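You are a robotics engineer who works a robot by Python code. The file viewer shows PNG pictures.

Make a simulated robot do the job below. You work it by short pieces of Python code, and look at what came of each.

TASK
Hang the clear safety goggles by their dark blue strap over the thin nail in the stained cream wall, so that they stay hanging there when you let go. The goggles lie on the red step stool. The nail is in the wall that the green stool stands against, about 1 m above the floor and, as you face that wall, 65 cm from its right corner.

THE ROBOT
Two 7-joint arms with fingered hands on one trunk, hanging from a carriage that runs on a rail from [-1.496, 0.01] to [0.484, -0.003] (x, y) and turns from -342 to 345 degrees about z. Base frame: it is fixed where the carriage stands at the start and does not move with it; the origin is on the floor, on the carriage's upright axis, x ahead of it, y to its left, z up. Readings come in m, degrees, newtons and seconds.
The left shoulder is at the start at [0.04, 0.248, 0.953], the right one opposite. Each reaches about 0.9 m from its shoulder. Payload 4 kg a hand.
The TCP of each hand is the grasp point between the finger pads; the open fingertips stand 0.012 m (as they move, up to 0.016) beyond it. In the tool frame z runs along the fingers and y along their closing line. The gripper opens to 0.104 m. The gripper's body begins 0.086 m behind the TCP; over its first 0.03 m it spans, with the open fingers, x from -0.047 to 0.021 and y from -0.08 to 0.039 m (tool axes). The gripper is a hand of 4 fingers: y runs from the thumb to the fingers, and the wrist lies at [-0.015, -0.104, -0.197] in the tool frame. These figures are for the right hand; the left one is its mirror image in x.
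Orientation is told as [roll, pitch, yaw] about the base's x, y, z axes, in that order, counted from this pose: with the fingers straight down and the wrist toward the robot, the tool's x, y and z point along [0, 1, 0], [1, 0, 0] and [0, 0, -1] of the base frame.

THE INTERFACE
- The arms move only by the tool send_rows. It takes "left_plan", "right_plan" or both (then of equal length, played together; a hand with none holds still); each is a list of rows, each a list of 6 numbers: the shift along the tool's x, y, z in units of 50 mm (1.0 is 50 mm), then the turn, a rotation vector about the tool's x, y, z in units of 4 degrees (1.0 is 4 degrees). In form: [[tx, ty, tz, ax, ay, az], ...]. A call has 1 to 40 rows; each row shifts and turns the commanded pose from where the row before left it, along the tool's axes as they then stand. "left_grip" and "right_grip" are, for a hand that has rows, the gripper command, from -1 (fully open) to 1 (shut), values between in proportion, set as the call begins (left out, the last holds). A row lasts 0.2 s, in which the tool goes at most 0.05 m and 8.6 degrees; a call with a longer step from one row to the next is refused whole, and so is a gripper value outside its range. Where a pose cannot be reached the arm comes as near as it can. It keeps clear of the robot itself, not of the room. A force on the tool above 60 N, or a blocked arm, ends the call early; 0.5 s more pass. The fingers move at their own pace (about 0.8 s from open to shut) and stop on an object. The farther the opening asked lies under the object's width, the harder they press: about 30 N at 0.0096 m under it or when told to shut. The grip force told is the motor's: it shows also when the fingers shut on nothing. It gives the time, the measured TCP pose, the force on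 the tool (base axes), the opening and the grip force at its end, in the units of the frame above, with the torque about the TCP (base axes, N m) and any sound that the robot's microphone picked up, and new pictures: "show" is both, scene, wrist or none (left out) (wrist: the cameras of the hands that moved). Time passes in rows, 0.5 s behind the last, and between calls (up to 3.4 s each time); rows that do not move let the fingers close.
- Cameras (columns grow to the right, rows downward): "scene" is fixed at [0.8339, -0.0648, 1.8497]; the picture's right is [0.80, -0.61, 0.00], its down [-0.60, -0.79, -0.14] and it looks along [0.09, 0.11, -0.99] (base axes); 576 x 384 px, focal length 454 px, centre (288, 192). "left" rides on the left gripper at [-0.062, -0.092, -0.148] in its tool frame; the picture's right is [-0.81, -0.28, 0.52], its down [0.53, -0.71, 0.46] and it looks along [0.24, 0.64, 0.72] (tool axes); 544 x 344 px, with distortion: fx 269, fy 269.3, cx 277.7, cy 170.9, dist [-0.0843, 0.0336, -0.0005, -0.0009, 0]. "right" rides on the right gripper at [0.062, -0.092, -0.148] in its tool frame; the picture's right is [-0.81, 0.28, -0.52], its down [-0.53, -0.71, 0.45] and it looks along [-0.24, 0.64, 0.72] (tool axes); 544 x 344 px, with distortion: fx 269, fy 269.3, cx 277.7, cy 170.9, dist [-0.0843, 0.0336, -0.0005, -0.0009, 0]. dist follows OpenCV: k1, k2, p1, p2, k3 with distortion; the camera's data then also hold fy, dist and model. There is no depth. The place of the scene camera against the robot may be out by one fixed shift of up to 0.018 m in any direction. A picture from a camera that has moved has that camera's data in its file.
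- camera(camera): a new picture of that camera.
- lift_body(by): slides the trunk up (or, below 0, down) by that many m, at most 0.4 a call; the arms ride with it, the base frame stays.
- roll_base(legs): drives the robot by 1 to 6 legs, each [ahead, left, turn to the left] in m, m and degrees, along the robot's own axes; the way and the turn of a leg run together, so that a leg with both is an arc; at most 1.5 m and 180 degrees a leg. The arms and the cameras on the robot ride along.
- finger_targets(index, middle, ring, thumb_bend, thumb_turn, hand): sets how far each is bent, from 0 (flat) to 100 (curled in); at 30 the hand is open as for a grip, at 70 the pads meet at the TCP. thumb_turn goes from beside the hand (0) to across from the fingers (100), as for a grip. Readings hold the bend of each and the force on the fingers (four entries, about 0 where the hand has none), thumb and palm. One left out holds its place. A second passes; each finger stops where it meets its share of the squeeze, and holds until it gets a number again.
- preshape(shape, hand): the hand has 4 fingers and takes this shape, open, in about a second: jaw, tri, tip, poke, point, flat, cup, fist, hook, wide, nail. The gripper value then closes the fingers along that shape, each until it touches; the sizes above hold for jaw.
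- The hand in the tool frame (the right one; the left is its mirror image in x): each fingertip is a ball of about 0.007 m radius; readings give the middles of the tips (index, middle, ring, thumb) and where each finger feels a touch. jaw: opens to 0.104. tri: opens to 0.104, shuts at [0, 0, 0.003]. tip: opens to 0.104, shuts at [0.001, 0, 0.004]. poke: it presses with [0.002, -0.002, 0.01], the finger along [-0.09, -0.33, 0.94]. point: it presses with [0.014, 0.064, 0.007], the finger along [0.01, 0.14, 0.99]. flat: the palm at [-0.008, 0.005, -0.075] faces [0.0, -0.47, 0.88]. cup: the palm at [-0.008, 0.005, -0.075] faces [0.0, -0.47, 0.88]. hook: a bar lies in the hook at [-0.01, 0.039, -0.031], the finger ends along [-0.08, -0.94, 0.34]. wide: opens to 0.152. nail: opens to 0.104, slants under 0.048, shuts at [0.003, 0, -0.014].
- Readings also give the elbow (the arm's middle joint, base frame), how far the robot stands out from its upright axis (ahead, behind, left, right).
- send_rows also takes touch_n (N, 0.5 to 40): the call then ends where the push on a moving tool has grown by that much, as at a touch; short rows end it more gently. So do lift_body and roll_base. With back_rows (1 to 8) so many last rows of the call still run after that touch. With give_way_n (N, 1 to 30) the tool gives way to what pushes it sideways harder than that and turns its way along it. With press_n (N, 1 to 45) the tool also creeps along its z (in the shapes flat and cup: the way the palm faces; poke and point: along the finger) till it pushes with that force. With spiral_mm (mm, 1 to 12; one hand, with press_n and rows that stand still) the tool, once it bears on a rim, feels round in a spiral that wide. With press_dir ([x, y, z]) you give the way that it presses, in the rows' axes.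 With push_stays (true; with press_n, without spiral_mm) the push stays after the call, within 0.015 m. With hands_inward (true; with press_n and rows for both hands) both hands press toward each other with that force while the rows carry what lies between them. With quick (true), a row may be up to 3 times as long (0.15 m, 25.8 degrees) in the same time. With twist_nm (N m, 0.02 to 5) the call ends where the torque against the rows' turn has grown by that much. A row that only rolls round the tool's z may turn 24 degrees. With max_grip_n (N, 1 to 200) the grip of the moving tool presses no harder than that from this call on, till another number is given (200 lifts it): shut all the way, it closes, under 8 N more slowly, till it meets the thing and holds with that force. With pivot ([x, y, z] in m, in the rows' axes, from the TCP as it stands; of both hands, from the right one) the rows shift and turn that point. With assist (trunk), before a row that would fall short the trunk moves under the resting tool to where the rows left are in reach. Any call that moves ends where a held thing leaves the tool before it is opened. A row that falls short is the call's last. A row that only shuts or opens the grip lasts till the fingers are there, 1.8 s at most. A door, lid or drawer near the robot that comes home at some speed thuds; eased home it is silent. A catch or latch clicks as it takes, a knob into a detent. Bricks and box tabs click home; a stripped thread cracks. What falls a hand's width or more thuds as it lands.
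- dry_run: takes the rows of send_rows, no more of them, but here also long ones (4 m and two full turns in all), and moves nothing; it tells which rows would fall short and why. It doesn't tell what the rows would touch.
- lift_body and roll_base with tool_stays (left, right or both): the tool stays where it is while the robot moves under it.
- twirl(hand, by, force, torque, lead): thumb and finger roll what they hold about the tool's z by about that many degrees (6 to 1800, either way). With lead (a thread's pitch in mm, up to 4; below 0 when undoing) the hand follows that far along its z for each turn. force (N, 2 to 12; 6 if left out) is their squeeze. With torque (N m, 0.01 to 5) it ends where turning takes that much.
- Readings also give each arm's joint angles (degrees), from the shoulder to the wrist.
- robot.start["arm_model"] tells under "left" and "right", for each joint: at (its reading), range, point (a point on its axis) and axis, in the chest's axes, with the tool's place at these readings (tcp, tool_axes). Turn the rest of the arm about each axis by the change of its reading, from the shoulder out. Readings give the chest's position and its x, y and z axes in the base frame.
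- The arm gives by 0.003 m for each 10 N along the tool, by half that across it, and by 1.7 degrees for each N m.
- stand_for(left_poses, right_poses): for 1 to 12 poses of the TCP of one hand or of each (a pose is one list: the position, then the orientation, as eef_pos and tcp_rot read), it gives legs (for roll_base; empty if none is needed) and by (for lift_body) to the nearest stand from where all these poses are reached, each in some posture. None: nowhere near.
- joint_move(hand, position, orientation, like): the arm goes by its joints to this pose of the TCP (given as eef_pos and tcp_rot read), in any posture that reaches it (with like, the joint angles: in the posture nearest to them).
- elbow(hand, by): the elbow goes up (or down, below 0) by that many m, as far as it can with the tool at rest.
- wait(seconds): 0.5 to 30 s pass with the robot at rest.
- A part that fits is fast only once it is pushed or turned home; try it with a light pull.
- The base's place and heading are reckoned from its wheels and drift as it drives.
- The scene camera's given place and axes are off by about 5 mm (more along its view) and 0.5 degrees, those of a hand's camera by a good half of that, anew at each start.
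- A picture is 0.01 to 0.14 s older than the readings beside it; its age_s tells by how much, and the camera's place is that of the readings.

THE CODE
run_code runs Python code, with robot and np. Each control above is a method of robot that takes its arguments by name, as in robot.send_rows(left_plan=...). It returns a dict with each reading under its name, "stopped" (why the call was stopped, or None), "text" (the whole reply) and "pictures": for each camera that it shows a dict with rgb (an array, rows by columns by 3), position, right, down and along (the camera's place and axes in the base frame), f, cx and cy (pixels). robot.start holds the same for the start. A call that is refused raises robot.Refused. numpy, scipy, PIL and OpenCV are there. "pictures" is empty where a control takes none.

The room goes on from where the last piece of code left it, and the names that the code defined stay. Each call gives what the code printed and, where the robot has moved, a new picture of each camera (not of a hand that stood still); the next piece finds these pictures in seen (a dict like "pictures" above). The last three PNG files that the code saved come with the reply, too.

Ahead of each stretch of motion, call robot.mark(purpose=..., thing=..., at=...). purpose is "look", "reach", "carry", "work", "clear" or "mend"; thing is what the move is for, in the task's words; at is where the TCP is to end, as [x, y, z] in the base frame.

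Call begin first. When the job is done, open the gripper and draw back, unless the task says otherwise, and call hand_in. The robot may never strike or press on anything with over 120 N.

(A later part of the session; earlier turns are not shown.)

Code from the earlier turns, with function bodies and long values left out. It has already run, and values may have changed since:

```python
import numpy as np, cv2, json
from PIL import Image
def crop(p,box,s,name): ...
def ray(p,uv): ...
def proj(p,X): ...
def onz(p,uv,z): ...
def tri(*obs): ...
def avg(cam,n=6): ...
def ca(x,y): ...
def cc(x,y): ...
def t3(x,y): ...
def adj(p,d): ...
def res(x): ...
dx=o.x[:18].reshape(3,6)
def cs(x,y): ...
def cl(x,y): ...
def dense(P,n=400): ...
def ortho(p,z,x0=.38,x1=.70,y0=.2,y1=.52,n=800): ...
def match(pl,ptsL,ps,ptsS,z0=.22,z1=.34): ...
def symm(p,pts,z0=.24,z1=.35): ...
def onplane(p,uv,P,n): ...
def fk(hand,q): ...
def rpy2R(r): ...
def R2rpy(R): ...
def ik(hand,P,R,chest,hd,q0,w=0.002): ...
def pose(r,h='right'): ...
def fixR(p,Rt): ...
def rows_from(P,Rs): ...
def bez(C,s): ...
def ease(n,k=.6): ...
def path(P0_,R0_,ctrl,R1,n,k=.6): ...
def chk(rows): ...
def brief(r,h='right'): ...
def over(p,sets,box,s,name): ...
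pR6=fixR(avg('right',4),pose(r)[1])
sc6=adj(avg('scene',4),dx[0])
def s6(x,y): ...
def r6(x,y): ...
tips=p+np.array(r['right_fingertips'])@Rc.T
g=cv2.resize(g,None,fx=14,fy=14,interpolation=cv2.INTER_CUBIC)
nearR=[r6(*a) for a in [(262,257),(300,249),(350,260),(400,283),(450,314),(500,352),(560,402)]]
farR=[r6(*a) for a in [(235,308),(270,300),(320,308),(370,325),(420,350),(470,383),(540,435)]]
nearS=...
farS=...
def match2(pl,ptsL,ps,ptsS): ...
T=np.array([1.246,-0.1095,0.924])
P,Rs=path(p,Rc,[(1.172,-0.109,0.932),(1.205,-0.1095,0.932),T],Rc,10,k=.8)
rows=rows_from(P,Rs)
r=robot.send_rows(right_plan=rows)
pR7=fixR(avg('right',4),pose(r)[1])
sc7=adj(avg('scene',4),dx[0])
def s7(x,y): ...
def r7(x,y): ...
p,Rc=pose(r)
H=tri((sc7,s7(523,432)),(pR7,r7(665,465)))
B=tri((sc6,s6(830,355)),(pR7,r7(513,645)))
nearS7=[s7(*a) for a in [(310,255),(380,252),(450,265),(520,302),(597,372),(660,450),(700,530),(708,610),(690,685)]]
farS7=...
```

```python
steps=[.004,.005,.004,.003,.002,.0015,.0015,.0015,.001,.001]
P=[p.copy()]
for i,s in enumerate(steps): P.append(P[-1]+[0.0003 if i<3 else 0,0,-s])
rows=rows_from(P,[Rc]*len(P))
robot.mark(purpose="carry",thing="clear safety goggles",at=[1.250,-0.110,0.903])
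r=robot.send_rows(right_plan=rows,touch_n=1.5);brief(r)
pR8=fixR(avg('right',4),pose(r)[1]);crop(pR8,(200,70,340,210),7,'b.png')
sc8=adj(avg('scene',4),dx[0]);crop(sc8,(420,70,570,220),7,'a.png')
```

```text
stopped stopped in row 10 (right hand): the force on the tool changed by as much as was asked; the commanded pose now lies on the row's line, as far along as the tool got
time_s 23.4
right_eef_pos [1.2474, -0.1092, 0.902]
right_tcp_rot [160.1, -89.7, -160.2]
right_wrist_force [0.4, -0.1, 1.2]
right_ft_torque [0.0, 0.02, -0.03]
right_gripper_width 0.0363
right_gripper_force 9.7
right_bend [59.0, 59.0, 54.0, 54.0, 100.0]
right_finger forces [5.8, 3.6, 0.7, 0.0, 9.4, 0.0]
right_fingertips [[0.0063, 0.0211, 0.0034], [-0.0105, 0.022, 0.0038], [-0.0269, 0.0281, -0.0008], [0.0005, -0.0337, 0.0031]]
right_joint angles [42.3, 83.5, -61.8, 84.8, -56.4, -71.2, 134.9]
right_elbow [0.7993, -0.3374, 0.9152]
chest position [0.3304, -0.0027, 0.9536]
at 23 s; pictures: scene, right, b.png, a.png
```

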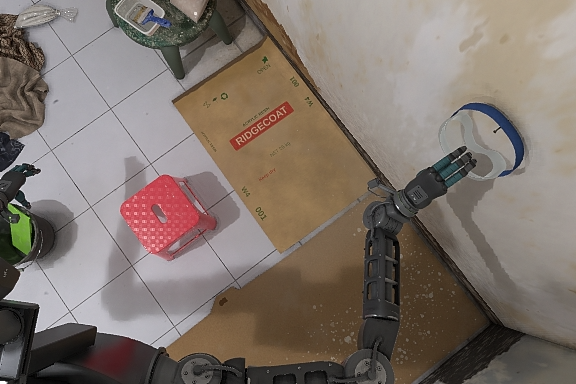

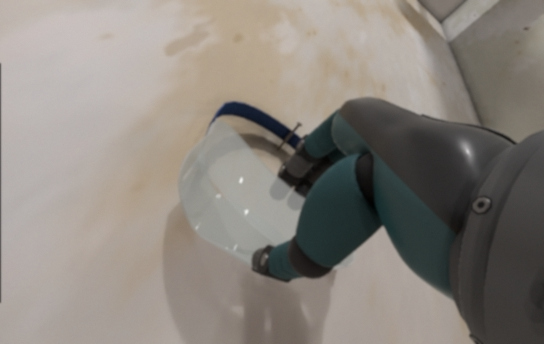

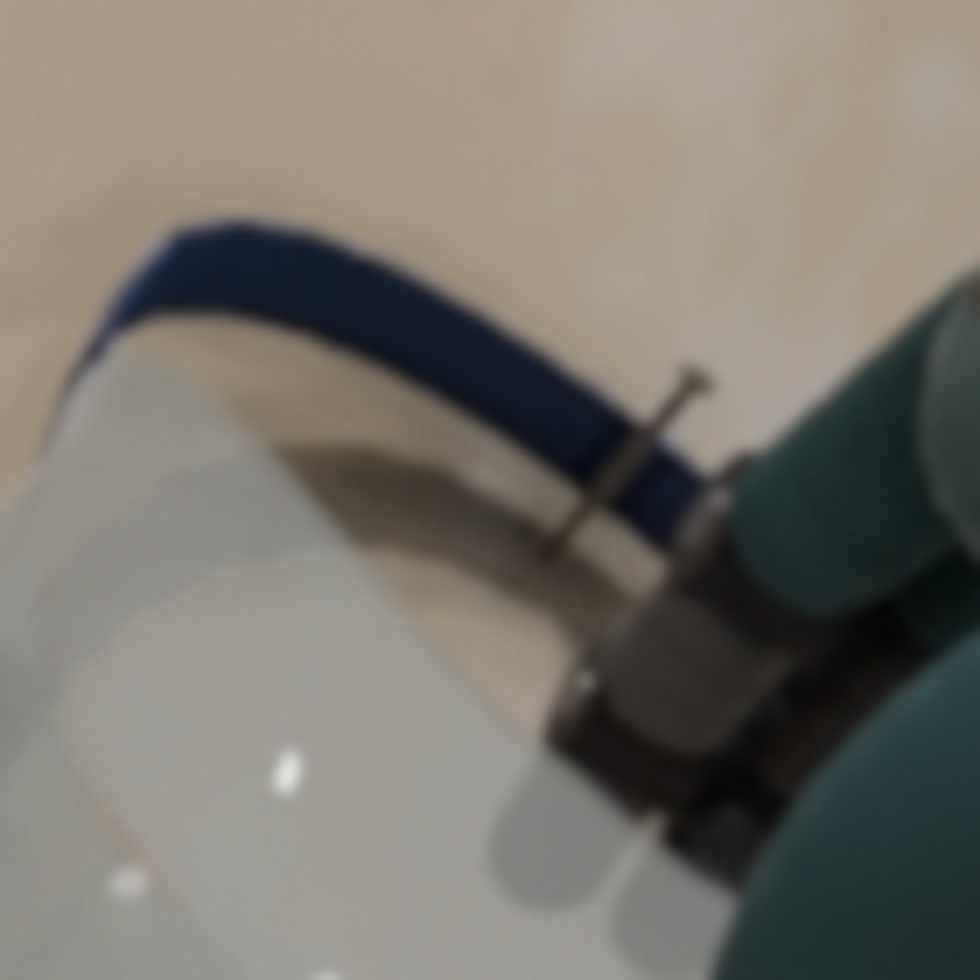

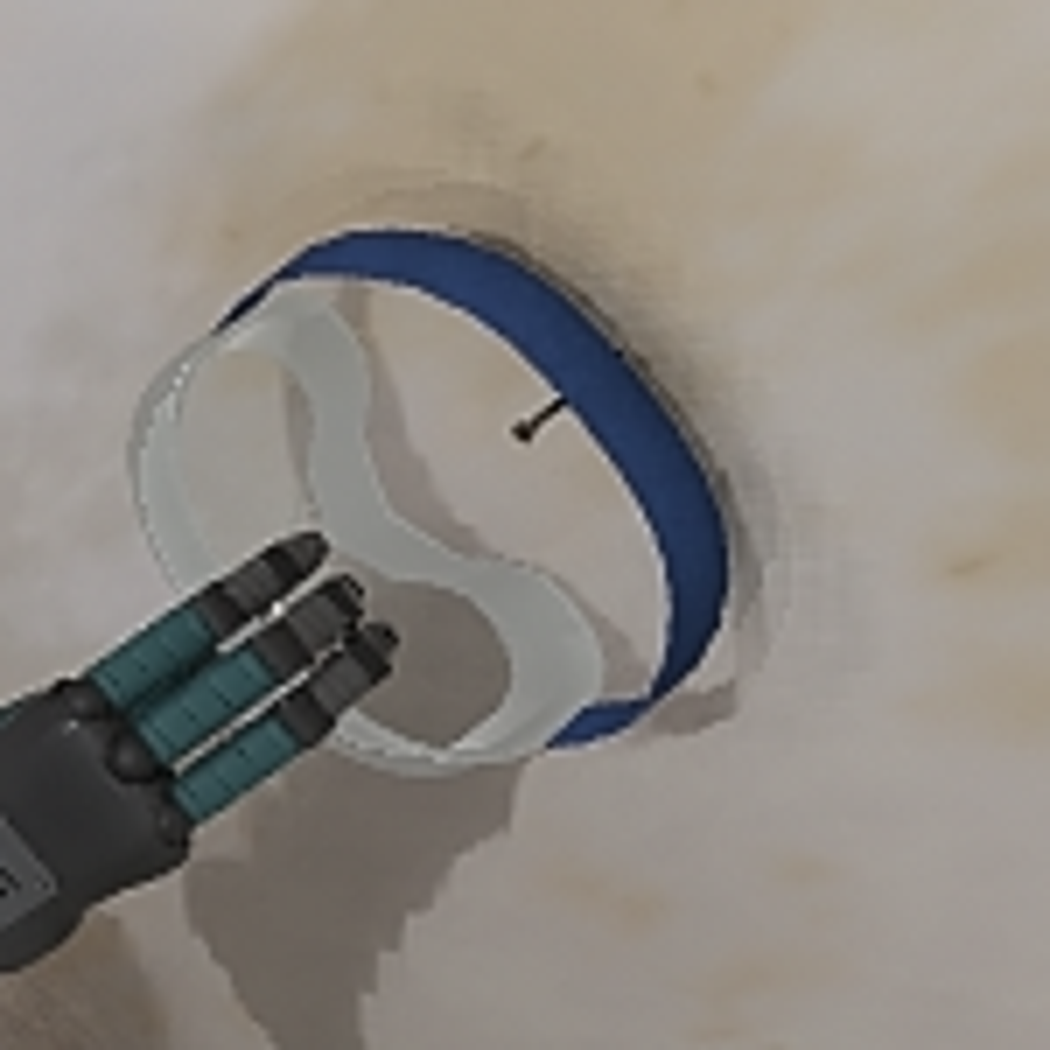

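```python
p,Rc=pose(r)
robot.mark(purpose="clear",thing="clear safety goggles",at=p.tolist())
r=robot.send_rows(right_plan=[[0]*6]*3,right_grip=-0.85);brief(r);print([l for l in r['text'].split('\n') if 'sound' in l or 'heard' in l])
pR9=fixR(avg('right',3),pose(r)[1]);crop(pR9,(140,60,400,330),4,'b.png')
sc9=adj(avg('scene',3),dx[0]);crop(sc9,(420,70,570,220),7,'a.png')
```

```text
stopped None
time_s 25.2
right_eef_pos [1.2472, -0.1093, 0.9027]
right_tcp_rot [158.0, -89.7, -157.9]
right_wrist_force [-0.4, 0.0, -0.2]
right_ft_torque [0.02, -0.01, 0.0]
right_gripper_width 0.0957
right_gripper_force 0.0
right_bend [33.0, 33.0, 33.0, 34.0, 98.0]
right_finger forces [0.0, 0.0, 0.0, 0.0, 0.0, 0.1]
right_fingertips [[0.006, 0.0547, 0.0041], [-0.0113, 0.0548, 0.0042], [-0.0275, 0.0552, 0.0008], [-0.0003, -0.0562, 0.0025]]
right_joint angles [42.2, 83.6, -61.7, 85.0, -56.4, -71.3, 134.8]
right_elbow [0.7974, -0.3367, 0.9149]
chest position [0.3303, -0.0027, 0.9536]
[]
at 25 s; pictures: scene, right, b.png, a.png
```

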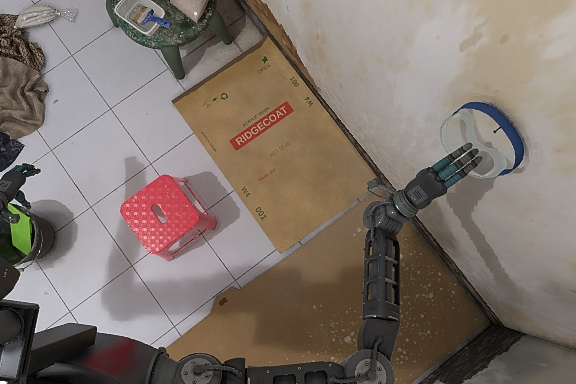

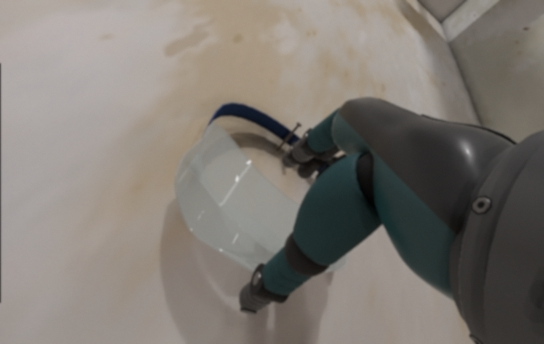

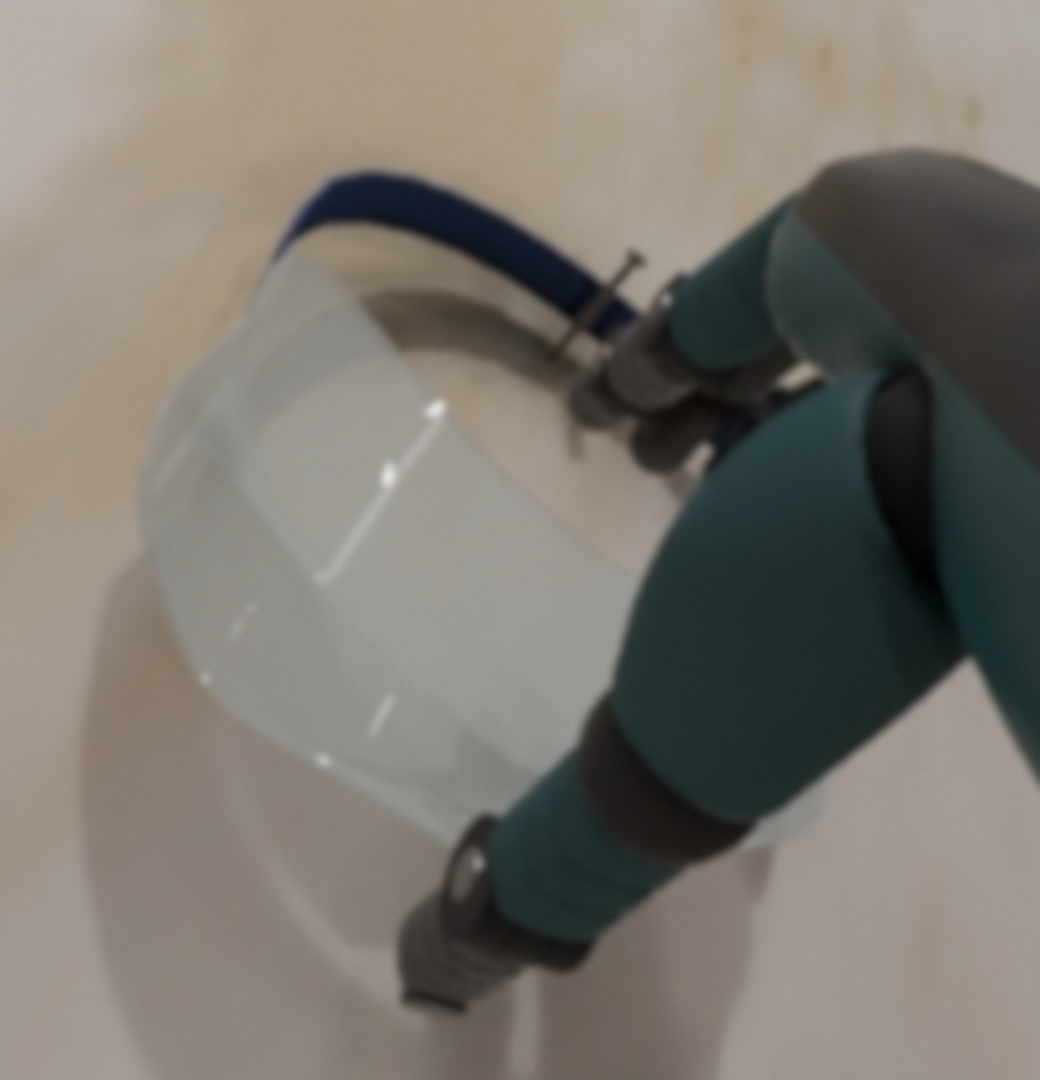

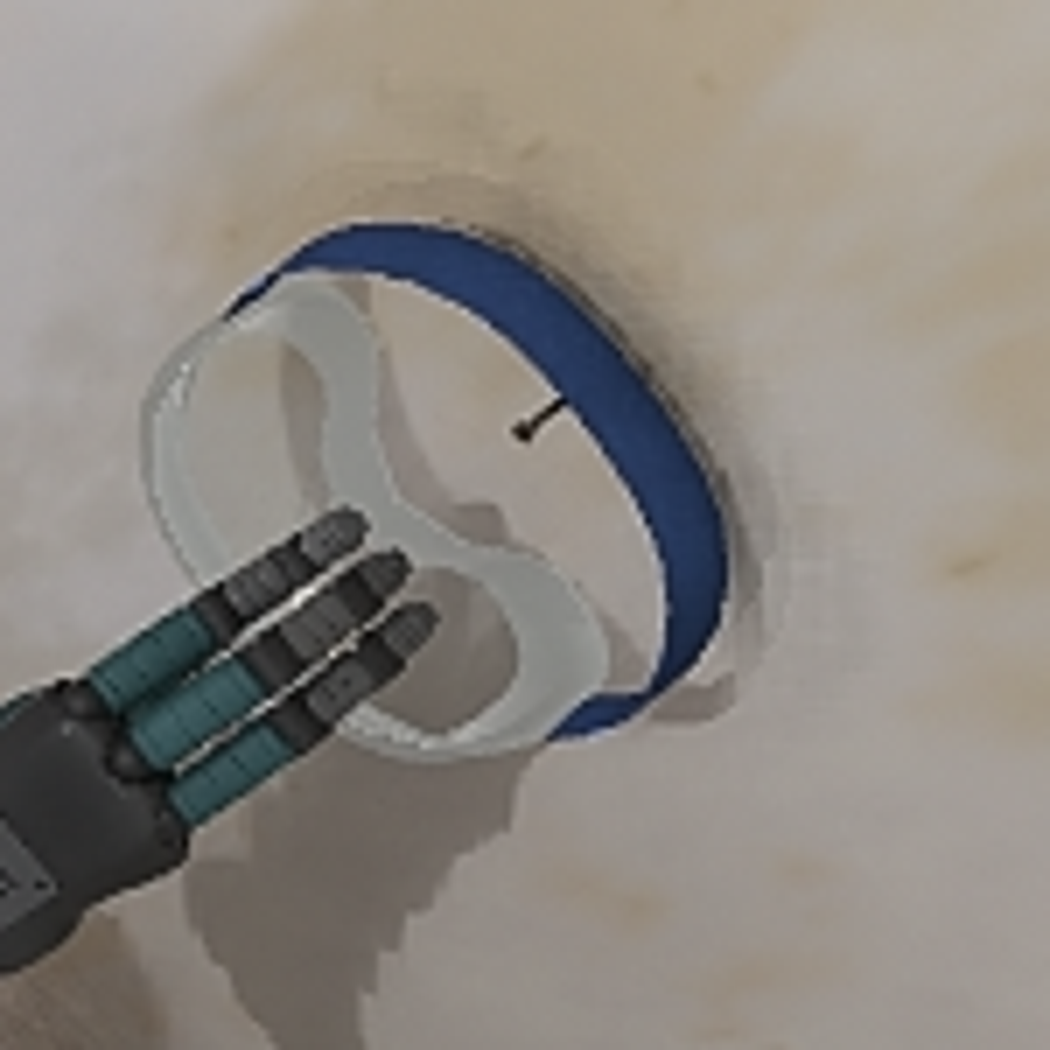

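```python
p,Rc=pose(r)
T=p+[-0.15,0,0]
P,Rs=path(p,Rc,[T],Rc,7,k=.8);rows=rows_from(P,Rs);chk(rows)
d=robot.dry_run(right_plan=rows)['text'];print(d)
if d.startswith('every row'):
    robot.mark(purpose="clear",thing="clear safety goggles",at=T.tolist())
    r=robot.send_rows(right_plan=rows,right_grip=-1);brief(r)
    pRa=avg('right',3);crop(pRa,(140,80,380,320),4,'b.png')
    sca=avg('scene',3);crop(sca,(420,70,570,220),7,'a.png')
```

```text
7 max step 0.029825072886297654 max turn 0.0
every row is in reach
right fingertips at the last pose, as now bent (base frame): [[1.103, -0.104, 0.957], [1.103, -0.121, 0.957], [1.1, -0.138, 0.957], [1.102, -0.11, 0.846]]
stopped None
time_s 27.1
right_eef_pos [1.0988, -0.108, 0.9022]
right_tcp_rot [146.0, -89.9, -145.8]
right_wrist_force [0.4, -0.5, -0.6]
right_ft_torque [-0.03, -0.02, 0.04]
right_gripper_width 0.0974
right_gripper_force 0.0
right_bend [31.0, 30.0, 30.0, 34.0, 97.0]
right_finger forces [0.0, 0.0, 0.1, 0.0, 0.0, 0.1]
right_fingertips [[0.0053, 0.0574, 0.0032], [-0.0106, 0.0586, 0.0046], [-0.0283, 0.0591, 0.0006], [0.0001, -0.0589, 0.0024]]
right_joint angles [35.3, 100.2, -67.4, 118.1, -50.6, -93.0, 128.4]
right_elbow [0.7592, -0.3831, 0.9865]
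chest position [0.3303, -0.0027, 0.9536]
at 28 s; pictures: scene, right, b.png, a.png
```

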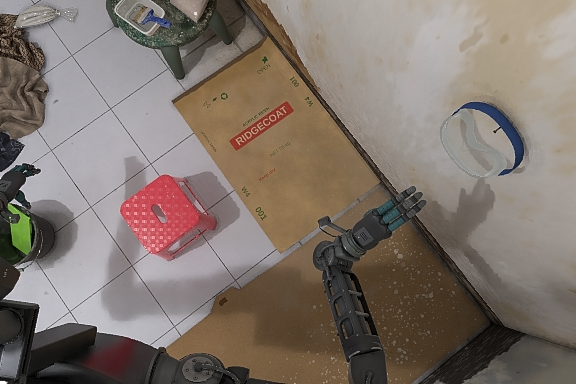

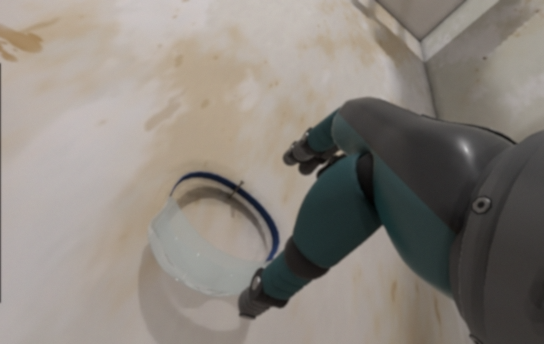

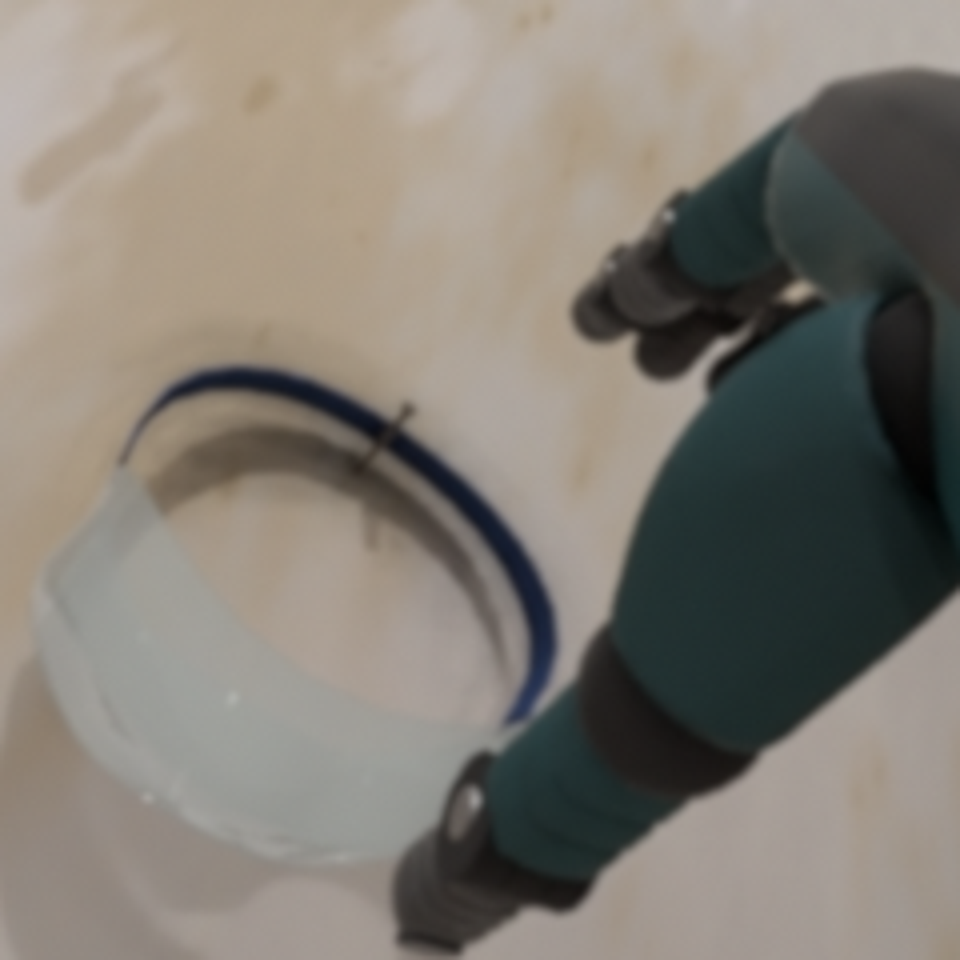

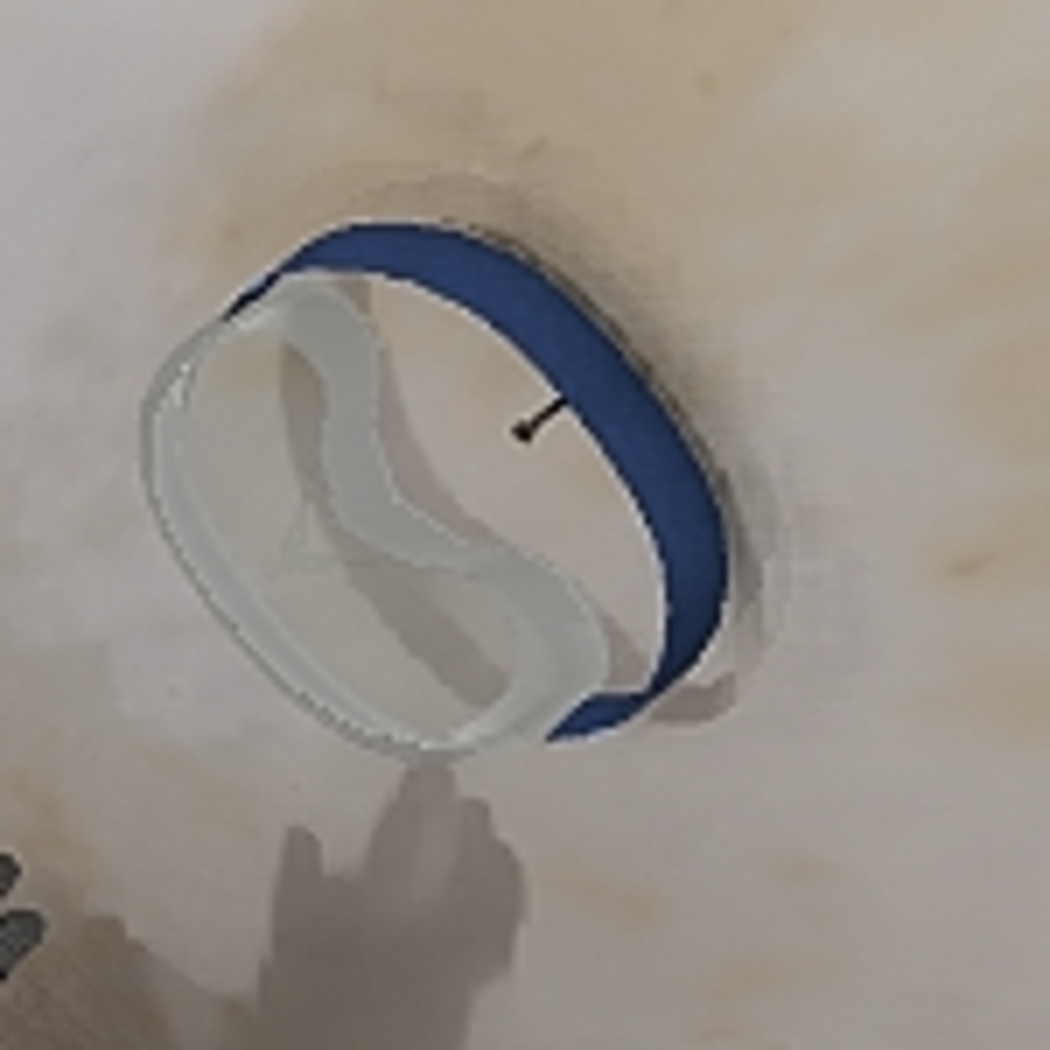

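Request:
hand_in()

```text
Handed in.
```

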